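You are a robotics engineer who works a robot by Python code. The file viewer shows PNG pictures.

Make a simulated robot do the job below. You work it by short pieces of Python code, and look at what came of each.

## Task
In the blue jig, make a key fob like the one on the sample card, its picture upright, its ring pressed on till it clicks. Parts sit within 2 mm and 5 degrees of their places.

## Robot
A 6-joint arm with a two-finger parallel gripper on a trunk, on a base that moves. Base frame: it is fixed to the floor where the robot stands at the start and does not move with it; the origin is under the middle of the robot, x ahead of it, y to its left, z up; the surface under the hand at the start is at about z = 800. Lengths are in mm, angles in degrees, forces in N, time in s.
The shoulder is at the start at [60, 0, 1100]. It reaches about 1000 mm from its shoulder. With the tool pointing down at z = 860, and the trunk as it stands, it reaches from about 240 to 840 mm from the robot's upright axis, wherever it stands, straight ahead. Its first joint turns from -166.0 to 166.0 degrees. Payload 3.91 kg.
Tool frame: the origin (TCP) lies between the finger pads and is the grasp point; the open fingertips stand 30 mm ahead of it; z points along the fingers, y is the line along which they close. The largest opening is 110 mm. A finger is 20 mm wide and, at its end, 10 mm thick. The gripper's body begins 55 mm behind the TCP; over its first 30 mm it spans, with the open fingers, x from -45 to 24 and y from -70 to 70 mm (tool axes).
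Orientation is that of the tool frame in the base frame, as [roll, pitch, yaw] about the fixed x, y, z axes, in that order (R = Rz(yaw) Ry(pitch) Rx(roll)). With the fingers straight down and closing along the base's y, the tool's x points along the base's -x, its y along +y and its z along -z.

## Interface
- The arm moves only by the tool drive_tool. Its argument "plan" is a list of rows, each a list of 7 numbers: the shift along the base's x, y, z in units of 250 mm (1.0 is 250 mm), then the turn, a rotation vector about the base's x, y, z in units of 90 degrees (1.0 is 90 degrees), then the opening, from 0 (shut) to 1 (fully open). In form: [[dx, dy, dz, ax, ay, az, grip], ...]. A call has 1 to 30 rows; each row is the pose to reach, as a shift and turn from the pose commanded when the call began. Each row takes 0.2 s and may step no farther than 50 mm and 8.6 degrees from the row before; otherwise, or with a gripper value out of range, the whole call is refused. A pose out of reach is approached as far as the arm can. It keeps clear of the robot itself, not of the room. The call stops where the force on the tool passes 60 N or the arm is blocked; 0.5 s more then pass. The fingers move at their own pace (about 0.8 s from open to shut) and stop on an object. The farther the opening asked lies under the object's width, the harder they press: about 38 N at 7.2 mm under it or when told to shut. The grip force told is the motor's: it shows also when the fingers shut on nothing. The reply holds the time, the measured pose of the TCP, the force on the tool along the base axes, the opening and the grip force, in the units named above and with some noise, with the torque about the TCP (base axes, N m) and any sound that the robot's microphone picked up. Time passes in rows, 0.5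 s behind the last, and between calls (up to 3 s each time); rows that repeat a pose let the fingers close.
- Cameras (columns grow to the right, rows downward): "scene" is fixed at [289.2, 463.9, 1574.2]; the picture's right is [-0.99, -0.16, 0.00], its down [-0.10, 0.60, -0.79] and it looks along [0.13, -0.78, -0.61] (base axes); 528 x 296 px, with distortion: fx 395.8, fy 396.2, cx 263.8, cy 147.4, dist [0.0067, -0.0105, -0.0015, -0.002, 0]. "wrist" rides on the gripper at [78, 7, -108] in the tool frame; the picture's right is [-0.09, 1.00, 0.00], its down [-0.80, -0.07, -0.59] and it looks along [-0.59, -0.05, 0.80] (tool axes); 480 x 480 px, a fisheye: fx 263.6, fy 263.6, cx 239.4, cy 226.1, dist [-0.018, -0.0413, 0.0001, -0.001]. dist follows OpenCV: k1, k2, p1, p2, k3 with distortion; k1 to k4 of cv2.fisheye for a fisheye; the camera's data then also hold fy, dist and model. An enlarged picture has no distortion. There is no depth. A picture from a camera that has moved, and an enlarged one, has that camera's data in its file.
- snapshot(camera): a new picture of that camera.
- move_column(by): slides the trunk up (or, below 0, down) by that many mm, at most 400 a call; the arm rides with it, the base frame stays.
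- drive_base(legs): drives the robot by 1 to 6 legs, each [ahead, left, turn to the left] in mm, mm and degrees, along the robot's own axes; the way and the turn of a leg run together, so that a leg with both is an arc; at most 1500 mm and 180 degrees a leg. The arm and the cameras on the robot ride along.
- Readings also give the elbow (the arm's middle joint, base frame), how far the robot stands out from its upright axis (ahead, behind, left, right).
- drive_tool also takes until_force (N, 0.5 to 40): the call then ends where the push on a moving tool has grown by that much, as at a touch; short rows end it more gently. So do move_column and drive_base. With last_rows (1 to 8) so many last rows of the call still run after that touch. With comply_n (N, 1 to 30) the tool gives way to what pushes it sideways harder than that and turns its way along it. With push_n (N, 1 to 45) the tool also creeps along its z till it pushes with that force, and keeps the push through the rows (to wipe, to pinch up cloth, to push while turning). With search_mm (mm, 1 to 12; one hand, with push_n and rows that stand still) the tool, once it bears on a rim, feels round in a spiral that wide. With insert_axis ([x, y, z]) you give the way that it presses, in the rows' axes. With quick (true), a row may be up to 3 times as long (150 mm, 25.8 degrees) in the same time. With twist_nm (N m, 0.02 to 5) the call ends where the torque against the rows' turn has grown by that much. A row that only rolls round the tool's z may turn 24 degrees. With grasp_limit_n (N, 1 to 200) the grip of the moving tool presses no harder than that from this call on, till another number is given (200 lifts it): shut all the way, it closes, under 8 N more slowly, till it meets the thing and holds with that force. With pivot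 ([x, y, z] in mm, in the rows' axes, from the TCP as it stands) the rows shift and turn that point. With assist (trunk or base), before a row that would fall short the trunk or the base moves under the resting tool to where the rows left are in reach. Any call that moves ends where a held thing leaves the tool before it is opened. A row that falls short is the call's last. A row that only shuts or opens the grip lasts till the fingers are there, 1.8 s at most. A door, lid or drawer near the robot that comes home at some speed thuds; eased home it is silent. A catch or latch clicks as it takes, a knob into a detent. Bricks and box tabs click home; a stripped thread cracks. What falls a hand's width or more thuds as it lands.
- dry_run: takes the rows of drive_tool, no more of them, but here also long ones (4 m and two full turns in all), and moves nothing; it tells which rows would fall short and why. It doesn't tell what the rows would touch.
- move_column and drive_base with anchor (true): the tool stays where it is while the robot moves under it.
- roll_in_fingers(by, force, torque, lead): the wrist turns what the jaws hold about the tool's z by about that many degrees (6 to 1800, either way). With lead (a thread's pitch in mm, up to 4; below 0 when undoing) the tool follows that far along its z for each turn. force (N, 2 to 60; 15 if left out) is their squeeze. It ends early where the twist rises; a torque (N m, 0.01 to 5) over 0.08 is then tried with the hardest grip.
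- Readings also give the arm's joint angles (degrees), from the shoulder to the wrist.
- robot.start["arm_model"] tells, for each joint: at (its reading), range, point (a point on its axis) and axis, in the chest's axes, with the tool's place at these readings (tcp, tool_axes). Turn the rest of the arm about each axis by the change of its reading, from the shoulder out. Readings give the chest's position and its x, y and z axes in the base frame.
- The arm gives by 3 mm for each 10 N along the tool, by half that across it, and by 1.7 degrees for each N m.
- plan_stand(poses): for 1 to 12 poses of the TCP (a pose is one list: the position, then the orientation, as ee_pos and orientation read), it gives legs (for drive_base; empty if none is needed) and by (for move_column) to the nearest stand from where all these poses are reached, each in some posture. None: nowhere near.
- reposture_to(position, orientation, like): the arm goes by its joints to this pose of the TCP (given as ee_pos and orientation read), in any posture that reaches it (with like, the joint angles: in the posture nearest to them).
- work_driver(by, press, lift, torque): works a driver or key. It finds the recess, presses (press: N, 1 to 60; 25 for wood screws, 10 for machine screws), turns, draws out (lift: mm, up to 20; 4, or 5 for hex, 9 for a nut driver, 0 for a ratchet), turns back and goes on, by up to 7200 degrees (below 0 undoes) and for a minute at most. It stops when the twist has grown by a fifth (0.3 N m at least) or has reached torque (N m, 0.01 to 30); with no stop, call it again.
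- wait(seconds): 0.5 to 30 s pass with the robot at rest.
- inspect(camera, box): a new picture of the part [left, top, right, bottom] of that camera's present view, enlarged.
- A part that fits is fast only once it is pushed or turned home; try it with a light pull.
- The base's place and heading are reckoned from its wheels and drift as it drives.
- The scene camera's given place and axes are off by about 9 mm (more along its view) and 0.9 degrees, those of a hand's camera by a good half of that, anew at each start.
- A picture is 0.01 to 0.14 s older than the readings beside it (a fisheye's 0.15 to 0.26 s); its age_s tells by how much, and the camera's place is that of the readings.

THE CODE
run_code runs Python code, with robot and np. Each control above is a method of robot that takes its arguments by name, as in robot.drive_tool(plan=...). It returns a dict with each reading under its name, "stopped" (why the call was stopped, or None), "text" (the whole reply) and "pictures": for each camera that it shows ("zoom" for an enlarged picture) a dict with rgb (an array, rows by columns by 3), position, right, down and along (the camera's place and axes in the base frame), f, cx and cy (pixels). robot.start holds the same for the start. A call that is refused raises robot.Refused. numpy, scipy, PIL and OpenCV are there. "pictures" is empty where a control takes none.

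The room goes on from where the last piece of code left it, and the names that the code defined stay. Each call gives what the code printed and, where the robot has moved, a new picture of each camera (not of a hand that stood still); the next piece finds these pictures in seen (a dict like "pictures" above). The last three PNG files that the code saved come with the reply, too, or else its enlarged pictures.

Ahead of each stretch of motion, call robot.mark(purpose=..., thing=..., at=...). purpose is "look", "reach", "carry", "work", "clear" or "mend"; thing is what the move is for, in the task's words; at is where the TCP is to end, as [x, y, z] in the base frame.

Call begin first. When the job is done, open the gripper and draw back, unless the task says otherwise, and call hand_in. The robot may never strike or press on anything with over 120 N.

Request:
begin()

```text
The code runs in /workdir/runs/start0.
time_s: 0.0
ee_pos: [497.9, 98.5, 1224.9]
orientation: [-180.0, 0.0, 180.0]
ft_force: [-0.3, -0.2, -1.0]
wrist_torque: [0.03, 0.02, -0.02]
width: 110.1
gripper_force: 0.1
joint angles: [-21.3, 18.8, 0.0, 77.8, 0.0, 83.3, 21.3]
elbow: [145.8, 31.0, 1526.1]
trunk travel left (down, up): [-515.0, 25.0]
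robot x, y, heading: [1.3, -1.9, 0.2]
stands out: [544.0, 280.0, 280.0, 280.0]
chest position: [0.8, 0.2, 1098.6]
chest axes: [[1.0, 0.0, -0.0007], [0.0, 1.0, -0.0004], [0.0007, 0.0004, 1.0]]
at 0 s; pictures: scene, wrist
```

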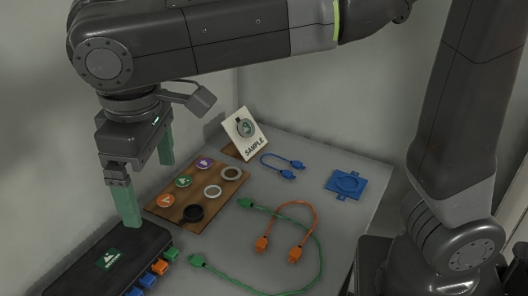

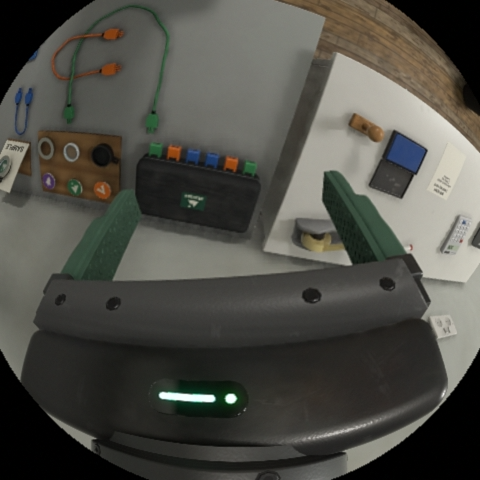

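```python
from PIL import Image
print({k:v for k,v in robot.start.items() if k!='pictures'})
for k,p in robot.start['pictures'].items(): print(k,{a:b for a,b in p.items() if a!='rgb'})
def ins(cam,box,name):
    r=robot.inspect(camera=cam,box=box)
    p=r['pictures']['zoom']
    Image.fromarray(p['rgb']).save(name)
    print(name,p['rgb'].shape,{a:b for a,b in p.items() if a!='rgb'})
    return p
zS=ins('scene',[215,100,275,165],'a.png')
zT=ins('scene',[140,145,255,240],'b.png')
zJ=ins('scene',[320,160,374,208],'c.png')
```

```text
{'stopped': None, 'text': 'time_s: 0.0\nee_pos: [497.9, 98.5, 1224.9]\norientation: [-180.0, 0.0, 180.0]\nft_force: [-0.3, -0.2, -1.0]\nwrist_torque: [0.03, 0.02, -0.02]\nwidth: 110.1\ngripper_force: 0.1\njoint angles: [-21.3, 18.8, 0.0, 77.8, 0.0, 83.3, 21.3]\nelbow: [145.8, 31.0, 1526.1]\ntrunk travel left (down, up): [-515.0, 25.0]\nrobot x, y, heading: [1.3, -1.9, 0.2]\nstands out: [544.0, 280.0, 280.0, 280.0]\nchest position: [0.8, 0.2, 1098.6]\nchest axes: [[1.0, 0.0, -0.0007], [0.0, 1.0, -0.0004], [0.0007, 0.0004, 1.0]]', 'time_s': 0.0, 'ee_pos': [497.9, 98.5, 1224.9], 'orientation': [-180.0, 0.0, 180.0], 'ft_force': [-0.3, -0.2, -1.0], 'wrist_torque': [0.03, 0.02, -0.02], 'width': 110.1, 'gripper_force': 0.1, 'joint angles': [-21.3, 18.8, 0.0, 77.8, 0.0, 83.3, 21.3], 'elbow': [145.8, 31.0, 1526.1], 'trunk travel left (down, up)': [-515.0, 25.0], 'robot x, y, heading': [1.3, -1.9, 0.2], 'stands out': [544.0, 280.0, 280.0, 280.0], 'chest position': [0.8, 0.2, 1098.6], 'chest axes': [[1.0, 0.0, -0.0007], [0.0, 1.0, -0.0004], [0.0007, 0.0004, 1.0]], 'arm_model': {'at': [-21.28, 18.82, 0.0, 77.84, 0.0, 83.34, 21.27], 'range': [[-164.0, 164.0], [-84.0, 118.0], [0.0, 0.0], [2.0, 152.0], [-164.0, 164.0], [-115.0, 115.0], [-172.0, 172.0]], 'point':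 [[59.4, -0.3, -179.8], [59.2, -0.4, 0.2], [97.9, 14.6, 122.3], [144.1, 32.6, 423.4], [245.3, 72.0, 360.5], [495.5, 99.6, 332.3], [495.6, 99.6, 262.3]], 'axis': [[0.0007, 0.0004, -1.0], [-0.3629, 0.9318, 0.0001], [0.0, 0.0, 0.0], [-0.3629, 0.9318, 0.0001], [0.9256, 0.3605, -0.1151], [-0.3629, 0.9318, 0.0], [0.0007, 0.0003, -1.0]], 'slides': [False, False, False, False, False, False, False], 'tcp': [495.7, 99.7, 127.3], 'tool_axes': [[-1.0, 0.0, -0.0007], [0.0, 1.0, 0.0003], [0.0007, 0.0003, -1.0]]}}
scene {'position': array([ 289.2,  463.9, 1574.2]), 'right': array([-0.9873, -0.1591,  0.    ]), 'down': array([-0.0967,  0.5999, -0.7942]), 'along': array([ 0.1264, -0.7841, -0.6077]), 'f': 395.8, 'cx': 263.8, 'cy': 147.4, 'fy': 396.2, 'dist': array([ 0.0067, -0.0105, -0.0015, -0.002 ,  0.    ]), 'model': 'radial', 'age_s': 0.121}
wrist {'position': array([ 420.6,  107.6, 1333.9]), 'right': array([8.720e-02, 9.962e-01, 4.000e-04]), 'down': array([ 0.802 , -0.0704,  0.5931]), 'along': array([ 0.5909, -0.0514, -0.8051]), 'f': 263.6, 'cx': 239.4, 'cy': 226.1, 'fy': 263.6, 'dist': array([-0.018 , -0.0413,  0.0001, -0.001 ]), 'model': 'fisheye', 'age_s': 0.204}
a.png (296, 528, 3) {'position': array([ 289.2,  463.9, 1574.2]), 'right': array([-0.9873, -0.1591,  0.    ]), 'down': array([-0.0967,  0.5999, -0.7942]), 'along': array([ 0.1264, -0.7841, -0.6077]), 'f': 1806.5, 'cx': 349.5, 'cy': 215.9, 'age_s': 0.121}
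b.png (296, 528, 3) {'position': array([ 289.2,  463.9, 1574.2]), 'right': array([-0.9873, -0.1591,  0.    ]), 'down': array([-0.0967,  0.5999, -0.7942]), 'along': array([ 0.1264, -0.7841, -0.6077]), 'f': 1234.8, 'cx': 470.3, 'cy': 7.3, 'age_s': 0.121}
c.png (296, 528, 3) {'position': array([ 289.2,  463.9, 1574.2]), 'right': array([-0.9873, -0.1591,  0.    ]), 'down': array([-0.0967,  0.5999, -0.7942]), 'along': array([ 0.1264, -0.7841, -0.6077]), 'f': 2440.3, 'cx': -249.9, 'cy': -77.9, 'age_s': 0.121}
at 0 s; pictures: a.png, b.png, c.png
```

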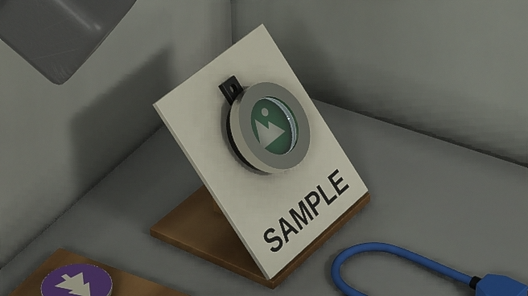

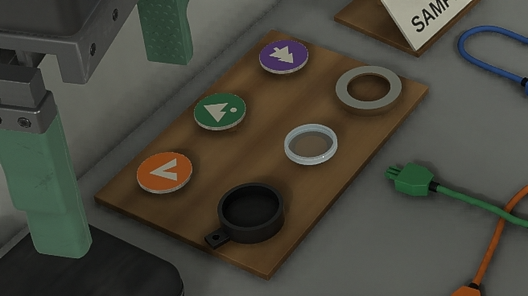

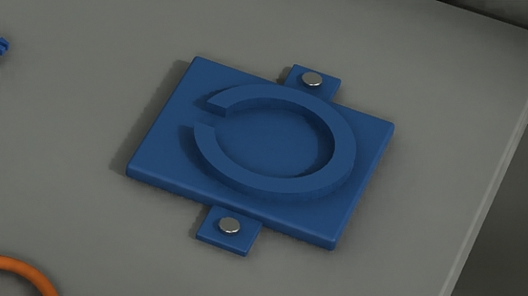

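```python
import cv2
def big(p,name,s=2):
    im=Image.fromarray(p['rgb']); im=im.resize((im.width*s,im.height*s),Image.LANCZOS); im.save(name)
def ins(cam,box,name,s=2):
    r=robot.inspect(camera=cam,box=box)
    p=r['pictures']['zoom']
    if name: big(p,name,s)
    print(name,p['rgb'].shape,{a:b for a,b in p.items() if a!='rgb'})
    return p
zS2=ins('scene',[230,114,262,141],'a.png')
zT2=ins('scene',[175,180,235,228],'b.png')
zT3=ins('scene',[172,155,250,195],'c.png')
```

```text
a.png (296, 528, 3) {'position': array([ 289.2,  463.9, 1574.2]), 'right': array([-0.9873, -0.1591,  0.    ]), 'down': array([-0.0967,  0.5999, -0.7942]), 'along': array([ 0.1264, -0.7841, -0.6077]), 'f': 4336.7, 'cx': 458.8, 'cy': 365.7, 'age_s': 0.121}
b.png (296, 528, 3) {'position': array([ 289.2,  463.9, 1574.2]), 'right': array([-0.9873, -0.1591,  0.    ]), 'down': array([-0.0967,  0.5999, -0.7942]), 'along': array([ 0.1264, -0.7841, -0.6077]), 'f': 2444.4, 'cx': 626.5, 'cy': -201.2, 'age_s': 0.121}
c.png (296, 528, 3) {'position': array([ 289.2,  463.9, 1574.2]), 'right': array([-0.9873, -0.1591,  0.    ]), 'down': array([-0.0967,  0.5999, -0.7942]), 'along': array([ 0.1264, -0.7841, -0.6077]), 'f': 2681.9, 'cx': 621.1, 'cy': -38.7, 'age_s': 0.121}
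at 0 s; pictures: a.png, b.png, c.png
```

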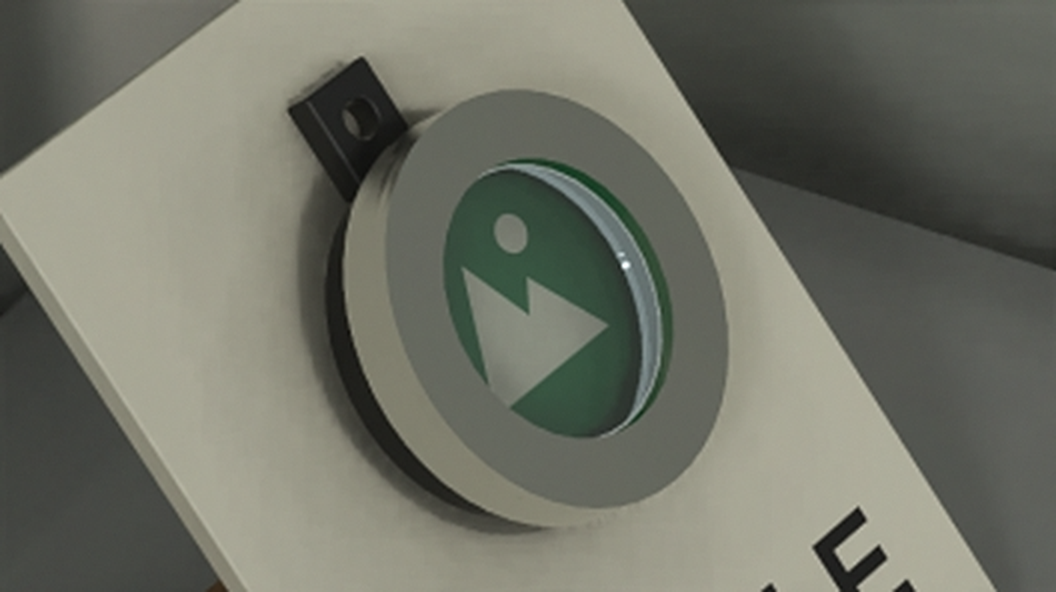

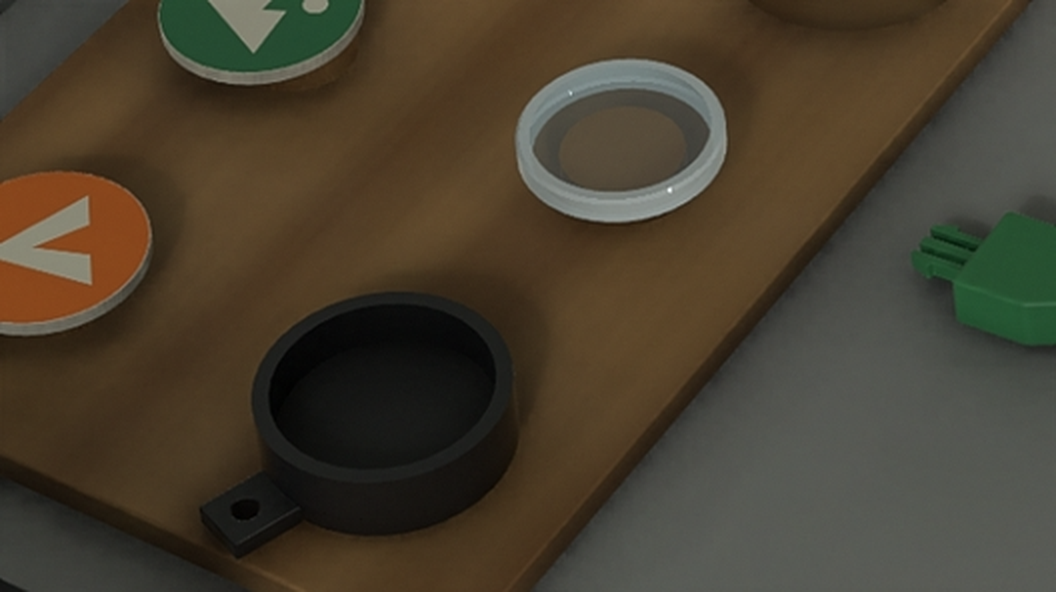

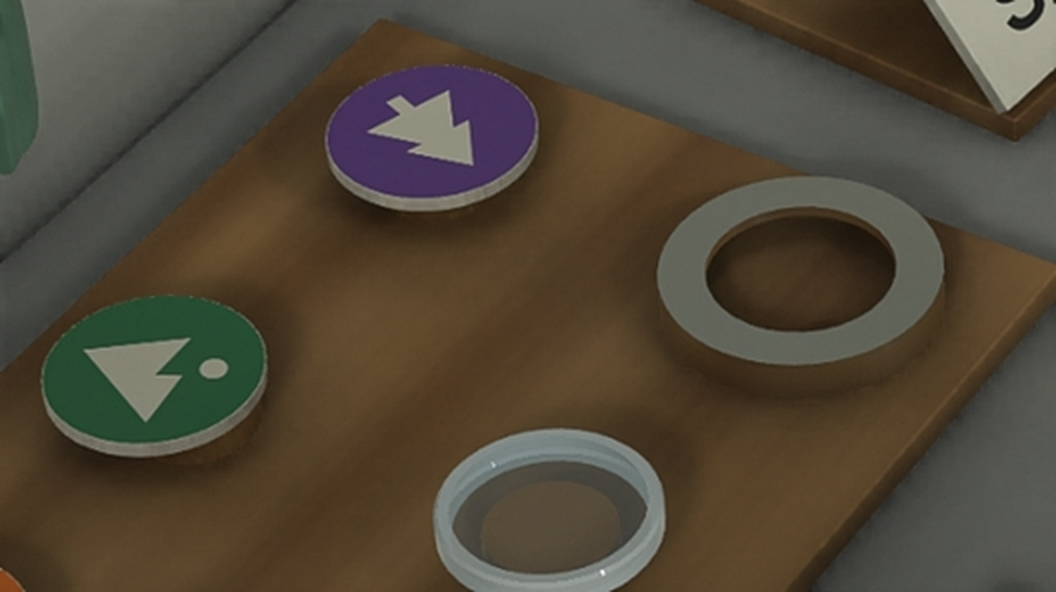

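```python
wT=ins('wrist',[30,118,126,214],'a.png')
wS=ins('wrist',[0,135,60,195],'b.png')
wC=ins('wrist',[60,135,125,200],'c.png')
```

```text
a.png (480, 480, 3) {'position': array([ 420.6,  107.6, 1333.9]), 'right': array([8.720e-02, 9.962e-01, 4.000e-04]), 'down': array([ 0.802 , -0.0704,  0.5931]), 'along': array([ 0.5909, -0.0514, -0.8051]), 'f': 636.4, 'cx': 773.6, 'cy': 455.3, 'age_s': 0.204}
b.png (480, 480, 3) {'position': array([ 420.6,  107.6, 1333.9]), 'right': array([8.720e-02, 9.962e-01, 4.000e-04]), 'down': array([ 0.802 , -0.0704,  0.5931]), 'along': array([ 0.5909, -0.0514, -0.8051]), 'f': 620.2, 'cx': 998.9, 'cy': 475.0, 'age_s': 0.204}
c.png (480, 480, 3) {'position': array([ 420.6,  107.6, 1333.9]), 'right': array([8.720e-02, 9.962e-01, 4.000e-04]), 'down': array([ 0.802 , -0.0704,  0.5931]), 'along': array([ 0.5909, -0.0514, -0.8051]), 'f': 1138.5, 'cx': 1012.5, 'cy': 557.7, 'age_s': 0.204}
at 0 s; pictures: a.png, b.png, c.png
```

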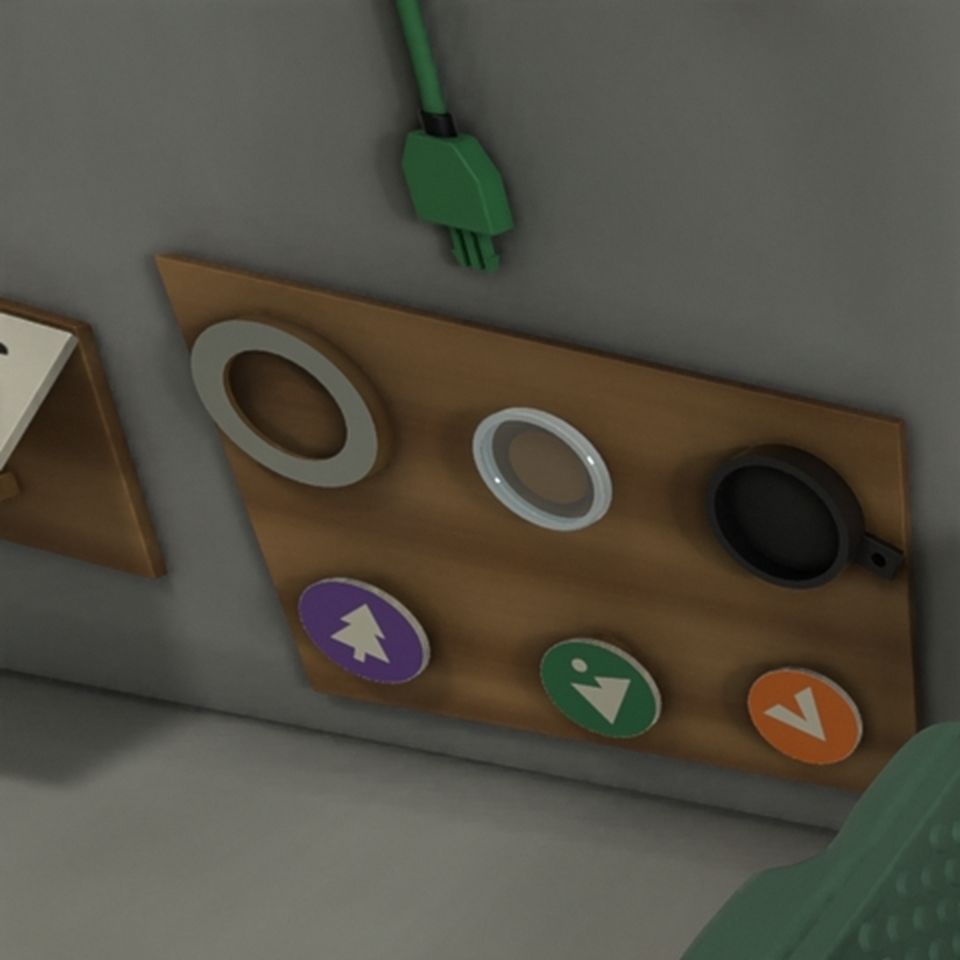

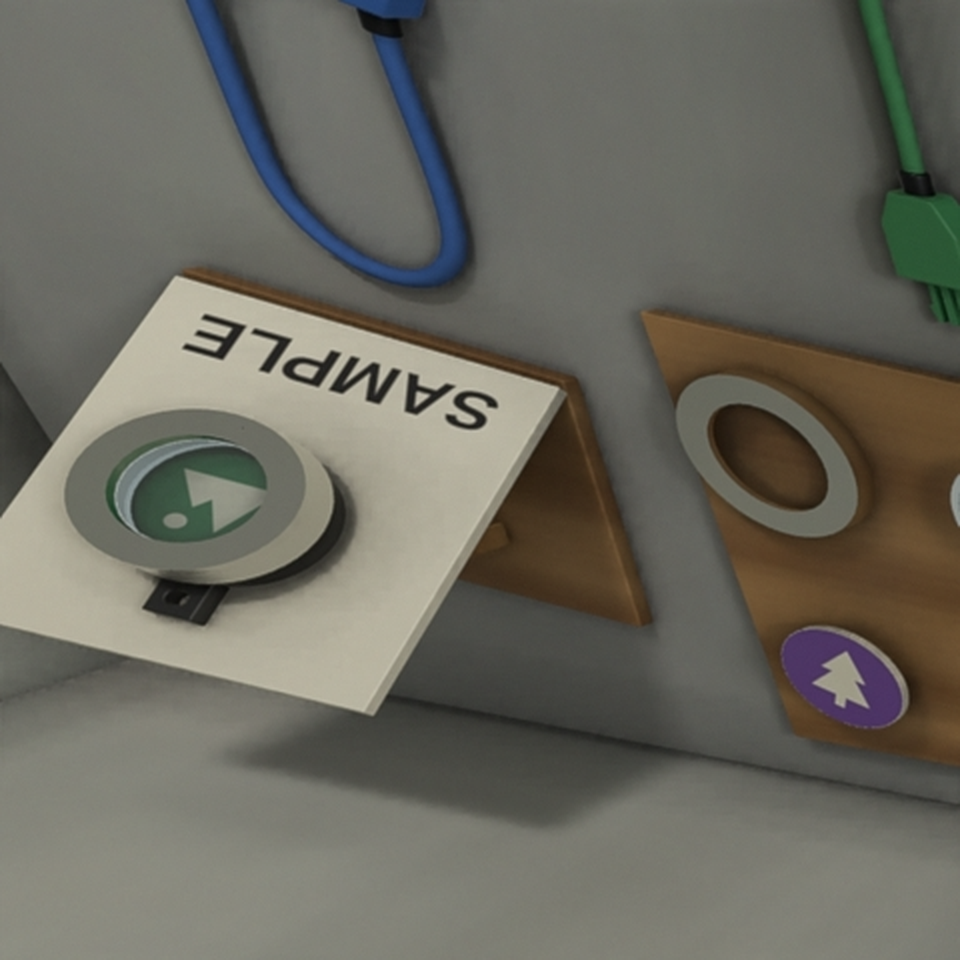

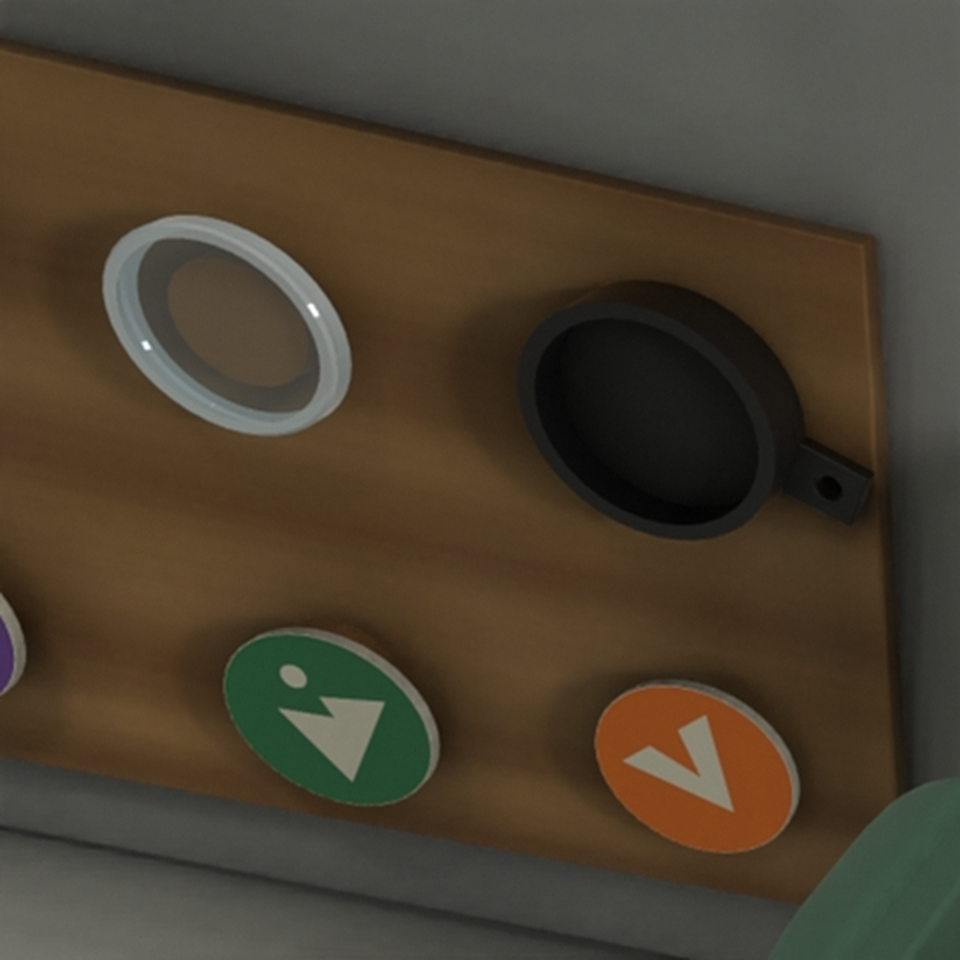

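```python
from scipy.spatial.transform import Rotation as Rot
from scipy.optimize import least_squares
np.set_printoptions(precision=2,suppress=True,linewidth=150)
def ray(p,u,v,s=2):
    u=(u+0.5)/s-0.5; v=(v+0.5)/s-0.5
    d=np.array(p['along'])+np.array(p['right'])*(u-p['cx'])/p['f']+np.array(p['down'])*(v-p['cy'])/p['f']
    return np.array(p['position'],float),d/np.linalg.norm(d)
def onz(p,u,v,z,s=2):
    o,d=ray(p,u,v,s); return o+d*(z-o[2])/d[2]
def tri(rs):
    A=np.zeros((3,3));b=np.zeros(3)
    for o,d in rs:
        M=np.eye(3)-np.outer(d,d);A+=M;b+=M@o
    x=np.linalg.solve(A,b)
    return x,[np.linalg.norm(np.cross(x-o,d)).round(2) for o,d in rs]
for n,a,b in [('sun',(214,369),(579,665)),('peak',(190,338),(630,679)),('BL',(84,349),(613,723)),('BR',(146,423),(570,684)),('treetop',(473,166),(366,603)),('ring',(801,270),(285,403)),('traycorner',(380,18),(311,690))]:
    print(n,tri([ray(zT3,*a),ray(wT,*b)]))
for n,a,b in [('hole',(245,510),(878,560)),('case',(383,387),(778,521)),('lens',(621,131),(539,472))]:
    print(n,tri([ray(zT2,*a),ray(wT,*b)]))
for n,a,b in [('tray1',(429,86),(155,256)),('tray2',(270,276),(901,424))]:
    print(n,tri([ray(zT,*a,1),ray(wT,*b)]))
for n,a in [('c1',(196,56)),('c2',(395,124)),('c3',(333,240)),('c4',(127,166)),('s1',(312,78)),('s2',(229,224)),('ring',(274,138)),('g1',(207,99)),('g2',(194,124))]:
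    print(n,onz(zJ,*a,805,1))
```

```text
sun (array([ 657.53, -390.96,  756.54]), [np.float64(5.09), np.float64(5.09)])
peak (array([ 610.81, -266.29,  882.55]), [np.float64(1.51), np.float64(1.51)])
BL (array([ 690.26, -393.88,  754.37]), [np.float64(4.39), np.float64(4.39)])
BR (array([ 751.02, -566.56,  566.88]), [np.float64(10.14), np.float64(10.14)])
treetop (array([ 611.53, -452.18,  775.34]), [np.float64(6.62), np.float64(6.62)])
ring (array([ 516.15, -384.27,  818.63]), [np.float64(7.84), np.float64(7.84)])
traycorner (array([ 674.97, -571.98,  716.84]), [np.float64(6.6), np.float64(6.6)])
hole (array([ 612.11, -210.46,  777.95]), [np.float64(5.72), np.float64(5.72)])
case (array([ 586.19, -235.15,  795.69]), [np.float64(6.48), np.float64(6.48)])
lens (array([ 556.79, -323.18,  795.88]), [np.float64(6.85), np.float64(6.85)])
tray1 (array([ 462.64, -397.63,  816.95]), [np.float64(7.54), np.float64(7.54)])
tray2 (array([ 553.22, -173.54,  783.66]), [np.float64(5.15), np.float64(5.15)])
c1 [ 219.15 -457.63  805.  ]
c2 [ 126.41 -423.07  805.  ]
c3 [ 157.21 -340.77  805.  ]
c4 [ 249.18 -374.3   805.  ]
s1 [ 164.07 -450.13  805.  ]
s2 [ 202.78 -343.6   805.  ]
ring [ 182.42 -404.25  805.  ]
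g1 [ 213.51 -426.85  805.  ]
g2 [ 219.3 -408.1  805. ]
at 0 s; pictures: none, as the robot has not moved
```

```python
def proj(p,X):
    X=np.atleast_2d(X)-np.array(p['position'])
    z=X@np.array(p['along'])
    return np.stack([p['cx']+p['f']*(X@np.array(p['right']))/z,p['cy']+p['f']*(X@np.array(p['down']))/z],-1)
def ortho(p,c,z,half,res=0.1,grid=10,name=None):
    # image: up=+x, left=+y
    n=int(2*half/res)
    ii,jj=np.mgrid[0:n,0:n]
    X=np.stack([c[0]+half-ii*res,c[1]+half-jj*res,np.full(ii.shape,z,float)],-1).reshape(-1,3)
    uv=proj(p,X).reshape(n,n,2).astype(np.float32)
    im=cv2.remap(p['rgb'],uv[...,0],uv[...,1],cv2.INTER_CUBIC)
    raw=im.copy()
    if grid:
        for x in np.arange(np.ceil((c[0]-half)/grid)*grid,c[0]+half,grid):
            i=int((c[0]+half-x)/res); cv2.line(im,(0,i),(12,i),(255,255,0),1); cv2.putText(im,str(int(x)),(14,i+4),0,0.4,(255,255,0))
        for y in np.arange(np.ceil((c[1]-half)/grid)*grid,c[1]+half,grid):
            j=int((c[1]+half-y)/res); cv2.line(im,(j,0),(j,12),(255,255,0),1); cv2.putText(im,str(int(y)),(j-18,26),0,0.4,(255,255,0))
    if name: Image.fromarray(im).save(name)
    return raw
_=ortho(zT,(560,-310),812,150,0.33,20,'a.png')
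_=ortho(wT,(560,-310),812,150,0.33,20,'b.png')
_=ortho(zJ,(185,-395),810,70,0.16,10,'c.png')
```

```text
at 0 s; pictures: a.png, b.png, c.png
```

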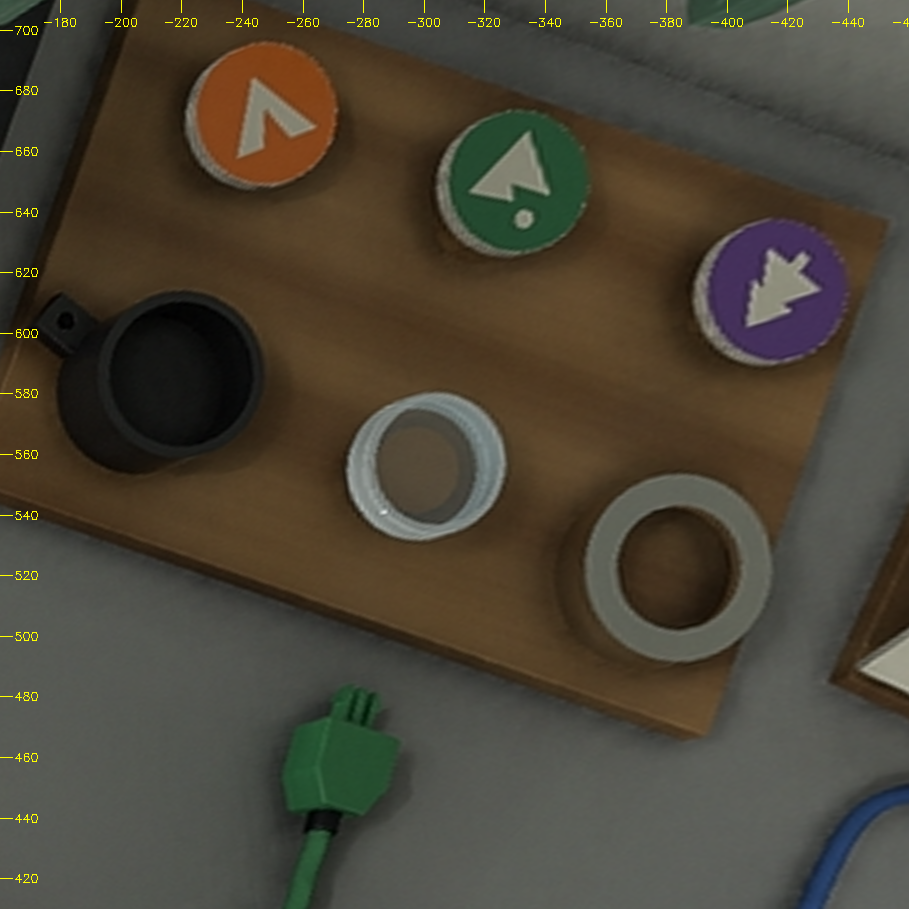

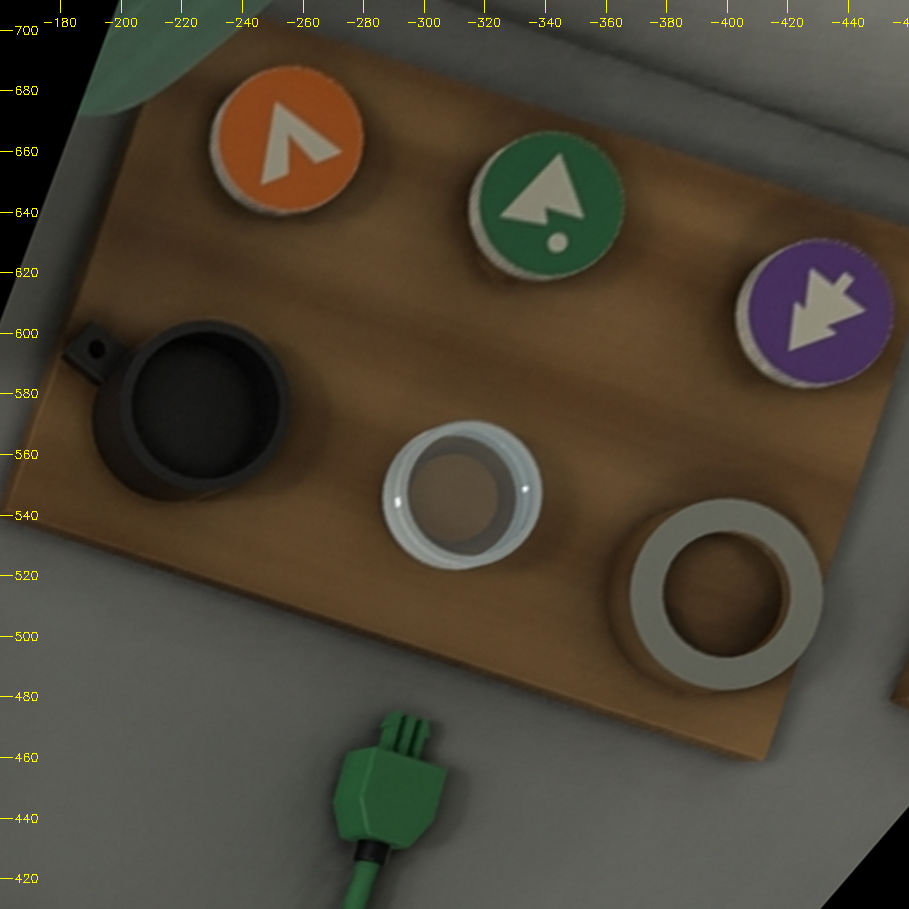

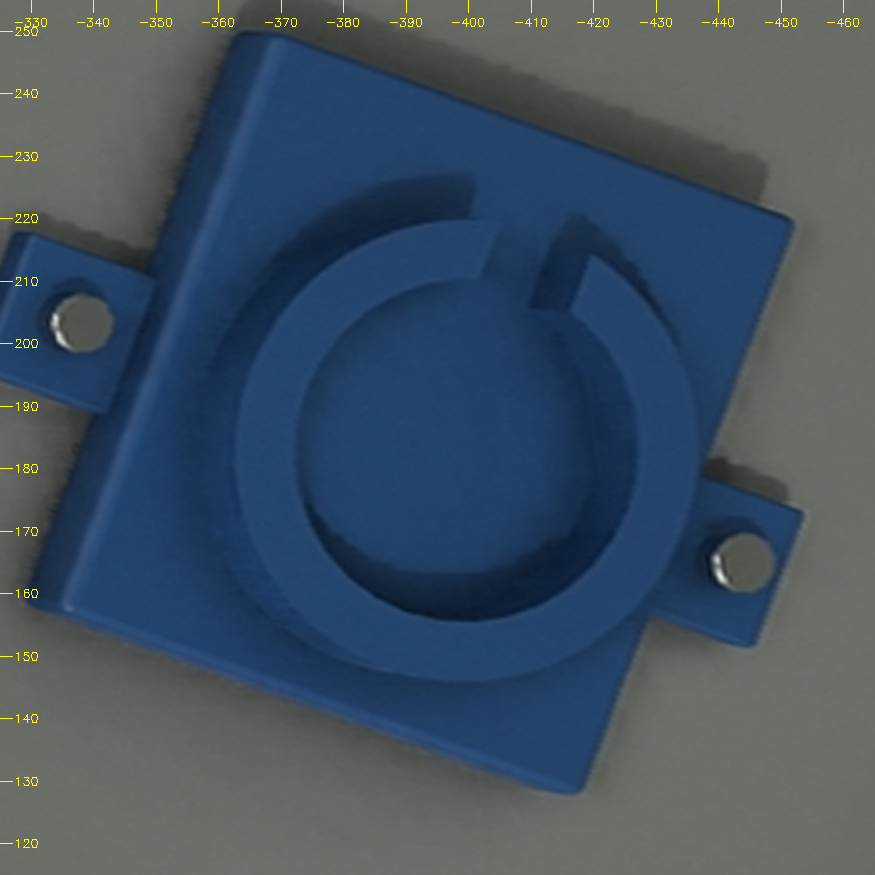

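```python
z1=ins('scene',[0,90,300,296],'a.png')
z2=ins('scene',[200,40,528,296],'b.png')
w1=ins('wrist',[0,130,300,330],'c.png')
```

```text
a.png (296, 528, 3) {'position': array([ 289.2,  463.9, 1574.2]), 'right': array([-0.99, -0.16,  0.  ]), 'down': array([-0.1 ,  0.6 , -0.79]), 'along': array([ 0.13, -0.78, -0.61]), 'f': 569.0, 'cx': 383.9, 'cy': 82.3, 'age_s': 0.121}
b.png (296, 528, 3) {'position': array([ 289.2,  463.9, 1574.2]), 'right': array([-0.99, -0.16,  0.  ]), 'down': array([-0.1 ,  0.6 , -0.79]), 'along': array([ 0.13, -0.78, -0.61]), 'f': 457.1, 'cx': 219.5, 'cy': 123.6, 'age_s': 0.121}
c.png (480, 480, 3) {'position': array([ 420.6,  107.6, 1333.9]), 'right': array([0.09, 1.  , 0.  ]), 'down': array([ 0.8 , -0.07,  0.59]), 'along': array([ 0.59, -0.05, -0.81]), 'f': 248.0, 'cx': 418.1, 'cy': 230.6, 'age_s': 0.204}
at 0 s; pictures: a.png, b.png, c.png
```

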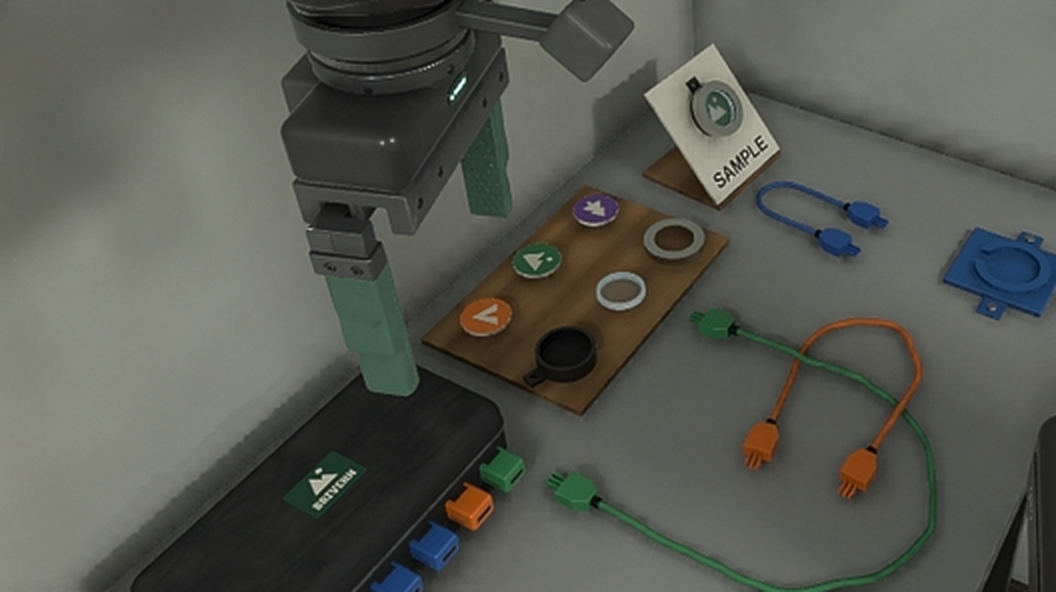

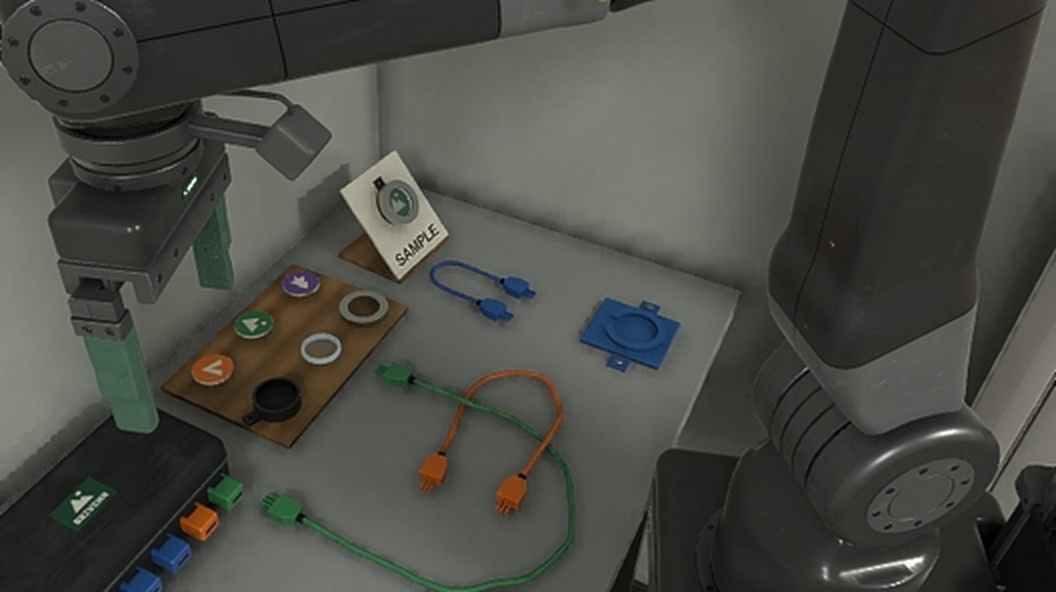

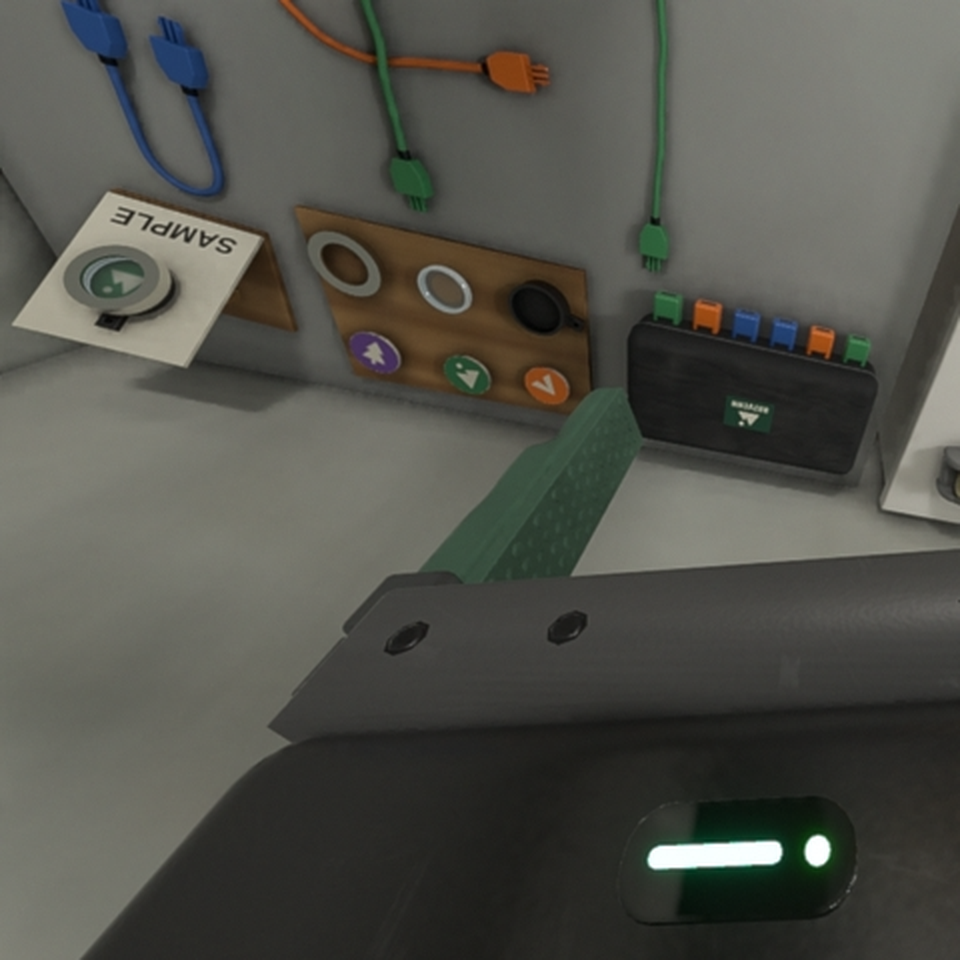

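```python
e1=np.array([np.cos(np.radians(-20)),np.sin(np.radians(-20)),0]);e2=np.array([-e1[1],e1[0],0])
for n,p,a,z in [('edge',w1,(330,388),800),('edge',w1,(550,428),800),('edge',w1,(858,482),800),('green',w1,(466,376),818),('edgeS',z2,(300,243),800),('greenS',z2,(254,323),818),('side',z2,(738,292),800),('side',z2,(440,197),800),('corner',z2,(380,172),800),('jig',z2,(634,325),814)]:
    X=onz(p,*a,z);print(n,X,X@e1,X@e2)
wF1=ins('wrist',[85,175,165,255],'a.png')
wF2=ins('wrist',[305,155,385,235],'b.png')
def Rpsi(psi): return Rot.from_euler('z',psi,degrees=True)*Rot.from_euler('xyz',[180,0,180],degrees=True)
print(robot.dry_run(plan=[[(560-498)/250,(-220-98)/250,(960-1225)/250,0,0,15/90,0.7],[(575-498)/250,(-220-98)/250,(845-1225)/250,0,0,15/90,0.7],[(185-498)/250,(-400-98)/250,(845-1225)/250,0,0,-55/90,0.7],[(640-498)/250,(-335-98)/250,(845-1225)/250,0,0,-20/90,0.7],[(185-498)/250,(-400-98)/250,(845-1225)/250,0,0,94/90,0.7]])['text'])
```

```text
edge [ 649.21 -524.87  800.  ] 789.5786799439793 -271.17685145006425
edge [ 727.45 -285.39  800.  ] 781.1852957111097 -19.37693351070701
edge [849.65  99.74 800.  ] 764.2974351577541 384.3182622758381
green [ 640.6  -337.78  818.  ] 717.4962542265702 -98.31036419308599
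edgeS [ 645.19 -514.61  800.  ] 782.2839401728528 -262.9034437866574
greenS [ 647.31 -325.2   818.  ] 719.5025654888118 -84.1976896622255
side [  48.79 -502.95  800.  ] 217.87035478027508 -455.9281186077613
side [ 469.44 -658.91  800.  ] 666.4874159530351 -458.6107459350225
corner [ 573.01 -712.42  800.  ] 782.1144956471244 -473.4764000816271
jig [ 185.76 -400.35  814.  ] 311.4842255801516 -312.6760717623829
a.png (480, 480, 3) {'position': array([ 420.6,  107.6, 1333.9]), 'right': array([0.09, 1.  , 0.  ]), 'down': array([ 0.8 , -0.07,  0.59]), 'along': array([ 0.59, -0.05, -0.81]), 'f': 1215.0, 'cx': 832.7, 'cy': 300.8, 'age_s': 0.204}
b.png (480, 480, 3) {'position': array([ 420.6,  107.6, 1333.9]), 'right': array([0.09, 1.  , 0.  ]), 'down': array([ 0.8 , -0.07,  0.59]), 'along': array([ 0.59, -0.05, -0.81]), 'f': 1227.9, 'cx': -312.7, 'cy': 410.1, 'age_s': 0.204}
every row is in reach
at 0 s; pictures: scene, wrist, a.png, b.png
```

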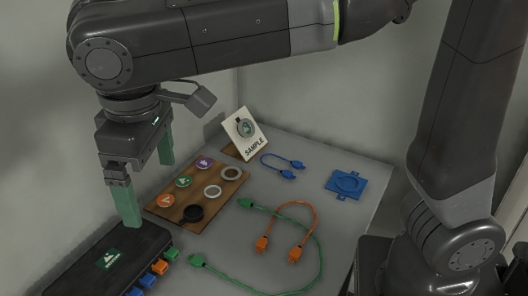

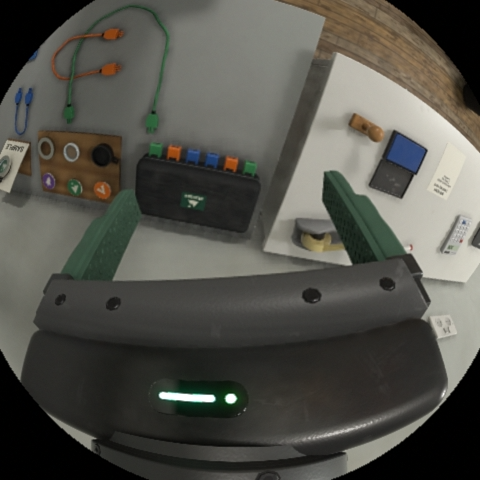

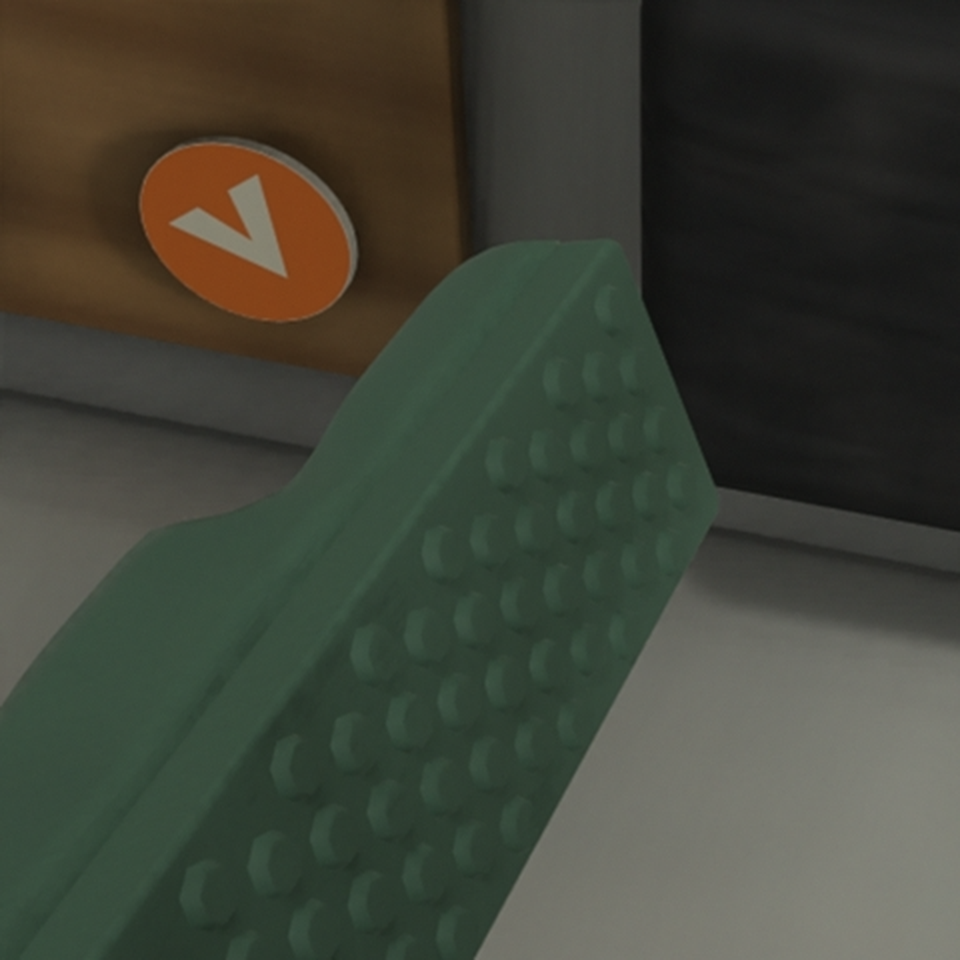

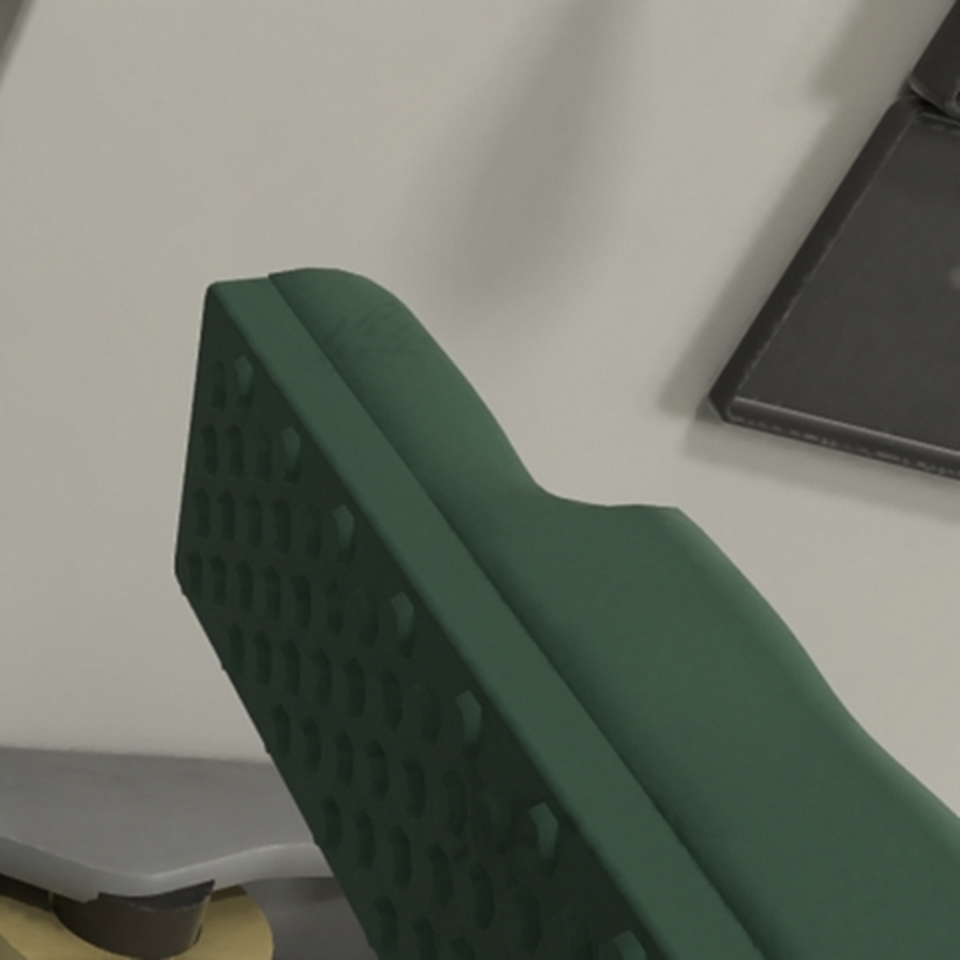

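```python
P0=np.array(robot.start['ee_pos'])
for p,a in [(wF1,(617,240)),(wF1,(720,500)),(wF2,(207,284)),(wF2,(174,575))]:
    print(onz(p,*a,P0[2]-30)-P0)
cur={'p':P0.copy(),'psi':0.0,'g':110.0}
log=[]
def show(r):
    print({k:r[k] for k in ['time_s','ee_pos','orientation','ft_force','wrist_torque','width','gripper_force','stopped','joint angles','chest position'] if k in r})
    ex=[l for l in r['text'].split('\n') if l.split(':')[0] not in robot.start]
    if ex: print(ex)
def rows_to(wps,step=40,astep=7.5,ease=True):
    # wps: list of (pos,psi,g); piecewise-linear, rounded, eased
    pts=[np.r_[cur['p'],cur['psi'],cur['g']]]+[np.r_[np.array(p,float),a,g] for p,a,g in wps]
    pts=np.array(pts)
    L=[max(np.linalg.norm(b[:3]-a[:3])/step,abs(b[3]-a[3])/astep,1e-3) for a,b in zip(pts[:-1],pts[1:])]
    S=np.r_[0,np.cumsum(L)]
    n=int(np.ceil(S[-1]))
    w=np.ones(n)
    if ease and n>=2: w=np.r_[0.5,np.ones(n-1),0.6,0.25]
    s=np.cumsum(w)/w.sum()*S[-1]
    return np.stack([np.interp(s,S,pts[:,k]) for k in range(5)],-1)
def run(Q,**kw):
    Q=np.array(Q,float)
    for i in range(0,len(Q),30):
        q=Q[i:i+30]
        plan=[[*((a[:3]-cur['p'])/250),0,0,(a[3]-cur['psi'])/90,float(np.clip(a[4]/110,0,1))] for a in q]
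        r=robot.drive_tool(plan=[[float(x) for x in row] for row in plan],**kw)
        log.append(r)
        cur['p']=q[-1,:3].copy();cur['psi']=q[-1,3];cur['g']=q[-1,4]
        show(r)
        if r['stopped']:
            cur['p']=np.array(r['ee_pos']);break
    return r
def go(wps,step=40,astep=7.5,**kw): return run(rows_to(wps,step,astep),**kw)
robot.mark(purpose='reach',thing='key fob case',at=[577,-222,900])
r=go([((565,-205,960),10,80),((577,-222,900),10,80)])
```

```text
[ -9.83 -64.15 -30.  ]
[ 10.31 -63.94 -30.  ]
[-11.09  53.93 -30.  ]
[  9.39  54.08 -30.  ]
{'time_s': 3.8, 'ee_pos': [575.5, -222.4, 899.8], 'orientation': [179.9, -0.1, -170.1], 'ft_force': [-0.2, 0.7, -0.2], 'wrist_torque': [0.0, 0.01, 0.02], 'width': 80.0, 'gripper_force': 0.1, 'stopped': None, 'joint angles': [16.5, 55.1, 0.0, 77.5, -0.1, 47.5, -26.3], 'chest position': [1.6, 0.4, 1099.9]}
["joints allow a turn about the tool's z of: [200.0, -140.0]"]
at 4 s; pictures: scene, wrist
```

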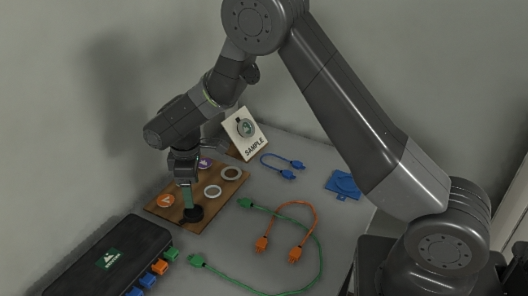

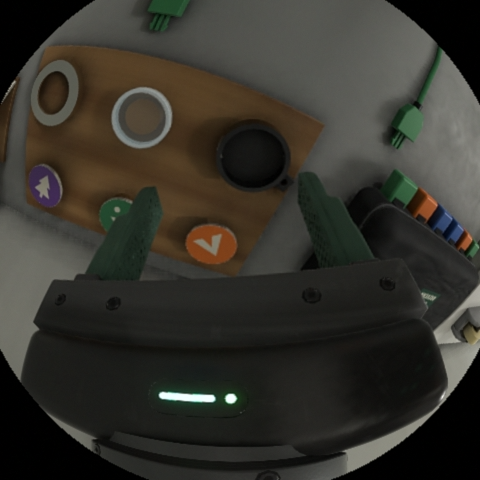

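```python
V={}
def zoom(key,box,name=None,cam='wrist',s=2):
    r=robot.inspect(camera=cam,box=box)
    p=r['pictures']['zoom']; p['ee']=np.array(r.get('ee_pos',log[-1]['ee_pos'])); p['ori']=np.array(r.get('orientation',log[-1]['orientation']))
    V[key]=p
    if name: big(p,name,s)
    print(key,p['position'],p['ee'],p['ori'],'ee_pos' in r)
    return p
zoom('1case',[205,108,305,208],'a.png')
zoom('1fl',[95,175,175,255],'b.png')
zoom('1fr',[275,160,345,230],'c.png')
zoom('1lens',[102,78,182,158]);zoom('1ring',[15,45,100,135]);zoom('1or',[175,205,250,280]);zoom('1tree',[15,155,75,215]);zoom('1all',[20,0,340,300]);
print(repr(V['1case']['right'].tolist()))
```

```text
1case [ 498.7 -227.  1008.8] [ 575.5 -222.4  899.8] [ 179.9   -0.1 -170.1] False
1fl [ 498.7 -227.  1008.8] [ 575.5 -222.4  899.8] [ 179.9   -0.1 -170.1] False
1fr [ 498.7 -227.  1008.8] [ 575.5 -222.4  899.8] [ 179.9   -0.1 -170.1] False
1lens [ 498.7 -227.  1008.8] [ 575.5 -222.4  899.8] [ 179.9   -0.1 -170.1] False
1ring [ 498.7 -227.  1008.8] [ 575.5 -222.4  899.8] [ 179.9   -0.1 -170.1] False
1or [ 498.7 -227.  1008.8] [ 575.5 -222.4  899.8] [ 179.9   -0.1 -170.1] False
1tree [ 498.7 -227.  1008.8] [ 575.5 -222.4  899.8] [ 179.9   -0.1 -170.1] False
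1all [ 498.7 -227.  1008.8] [ 575.5 -222.4  899.8] [ 179.9   -0.1 -170.1] False
[-0.0845, 0.9964, -0.0003]
at 4 s; pictures: a.png, b.png, c.png
```

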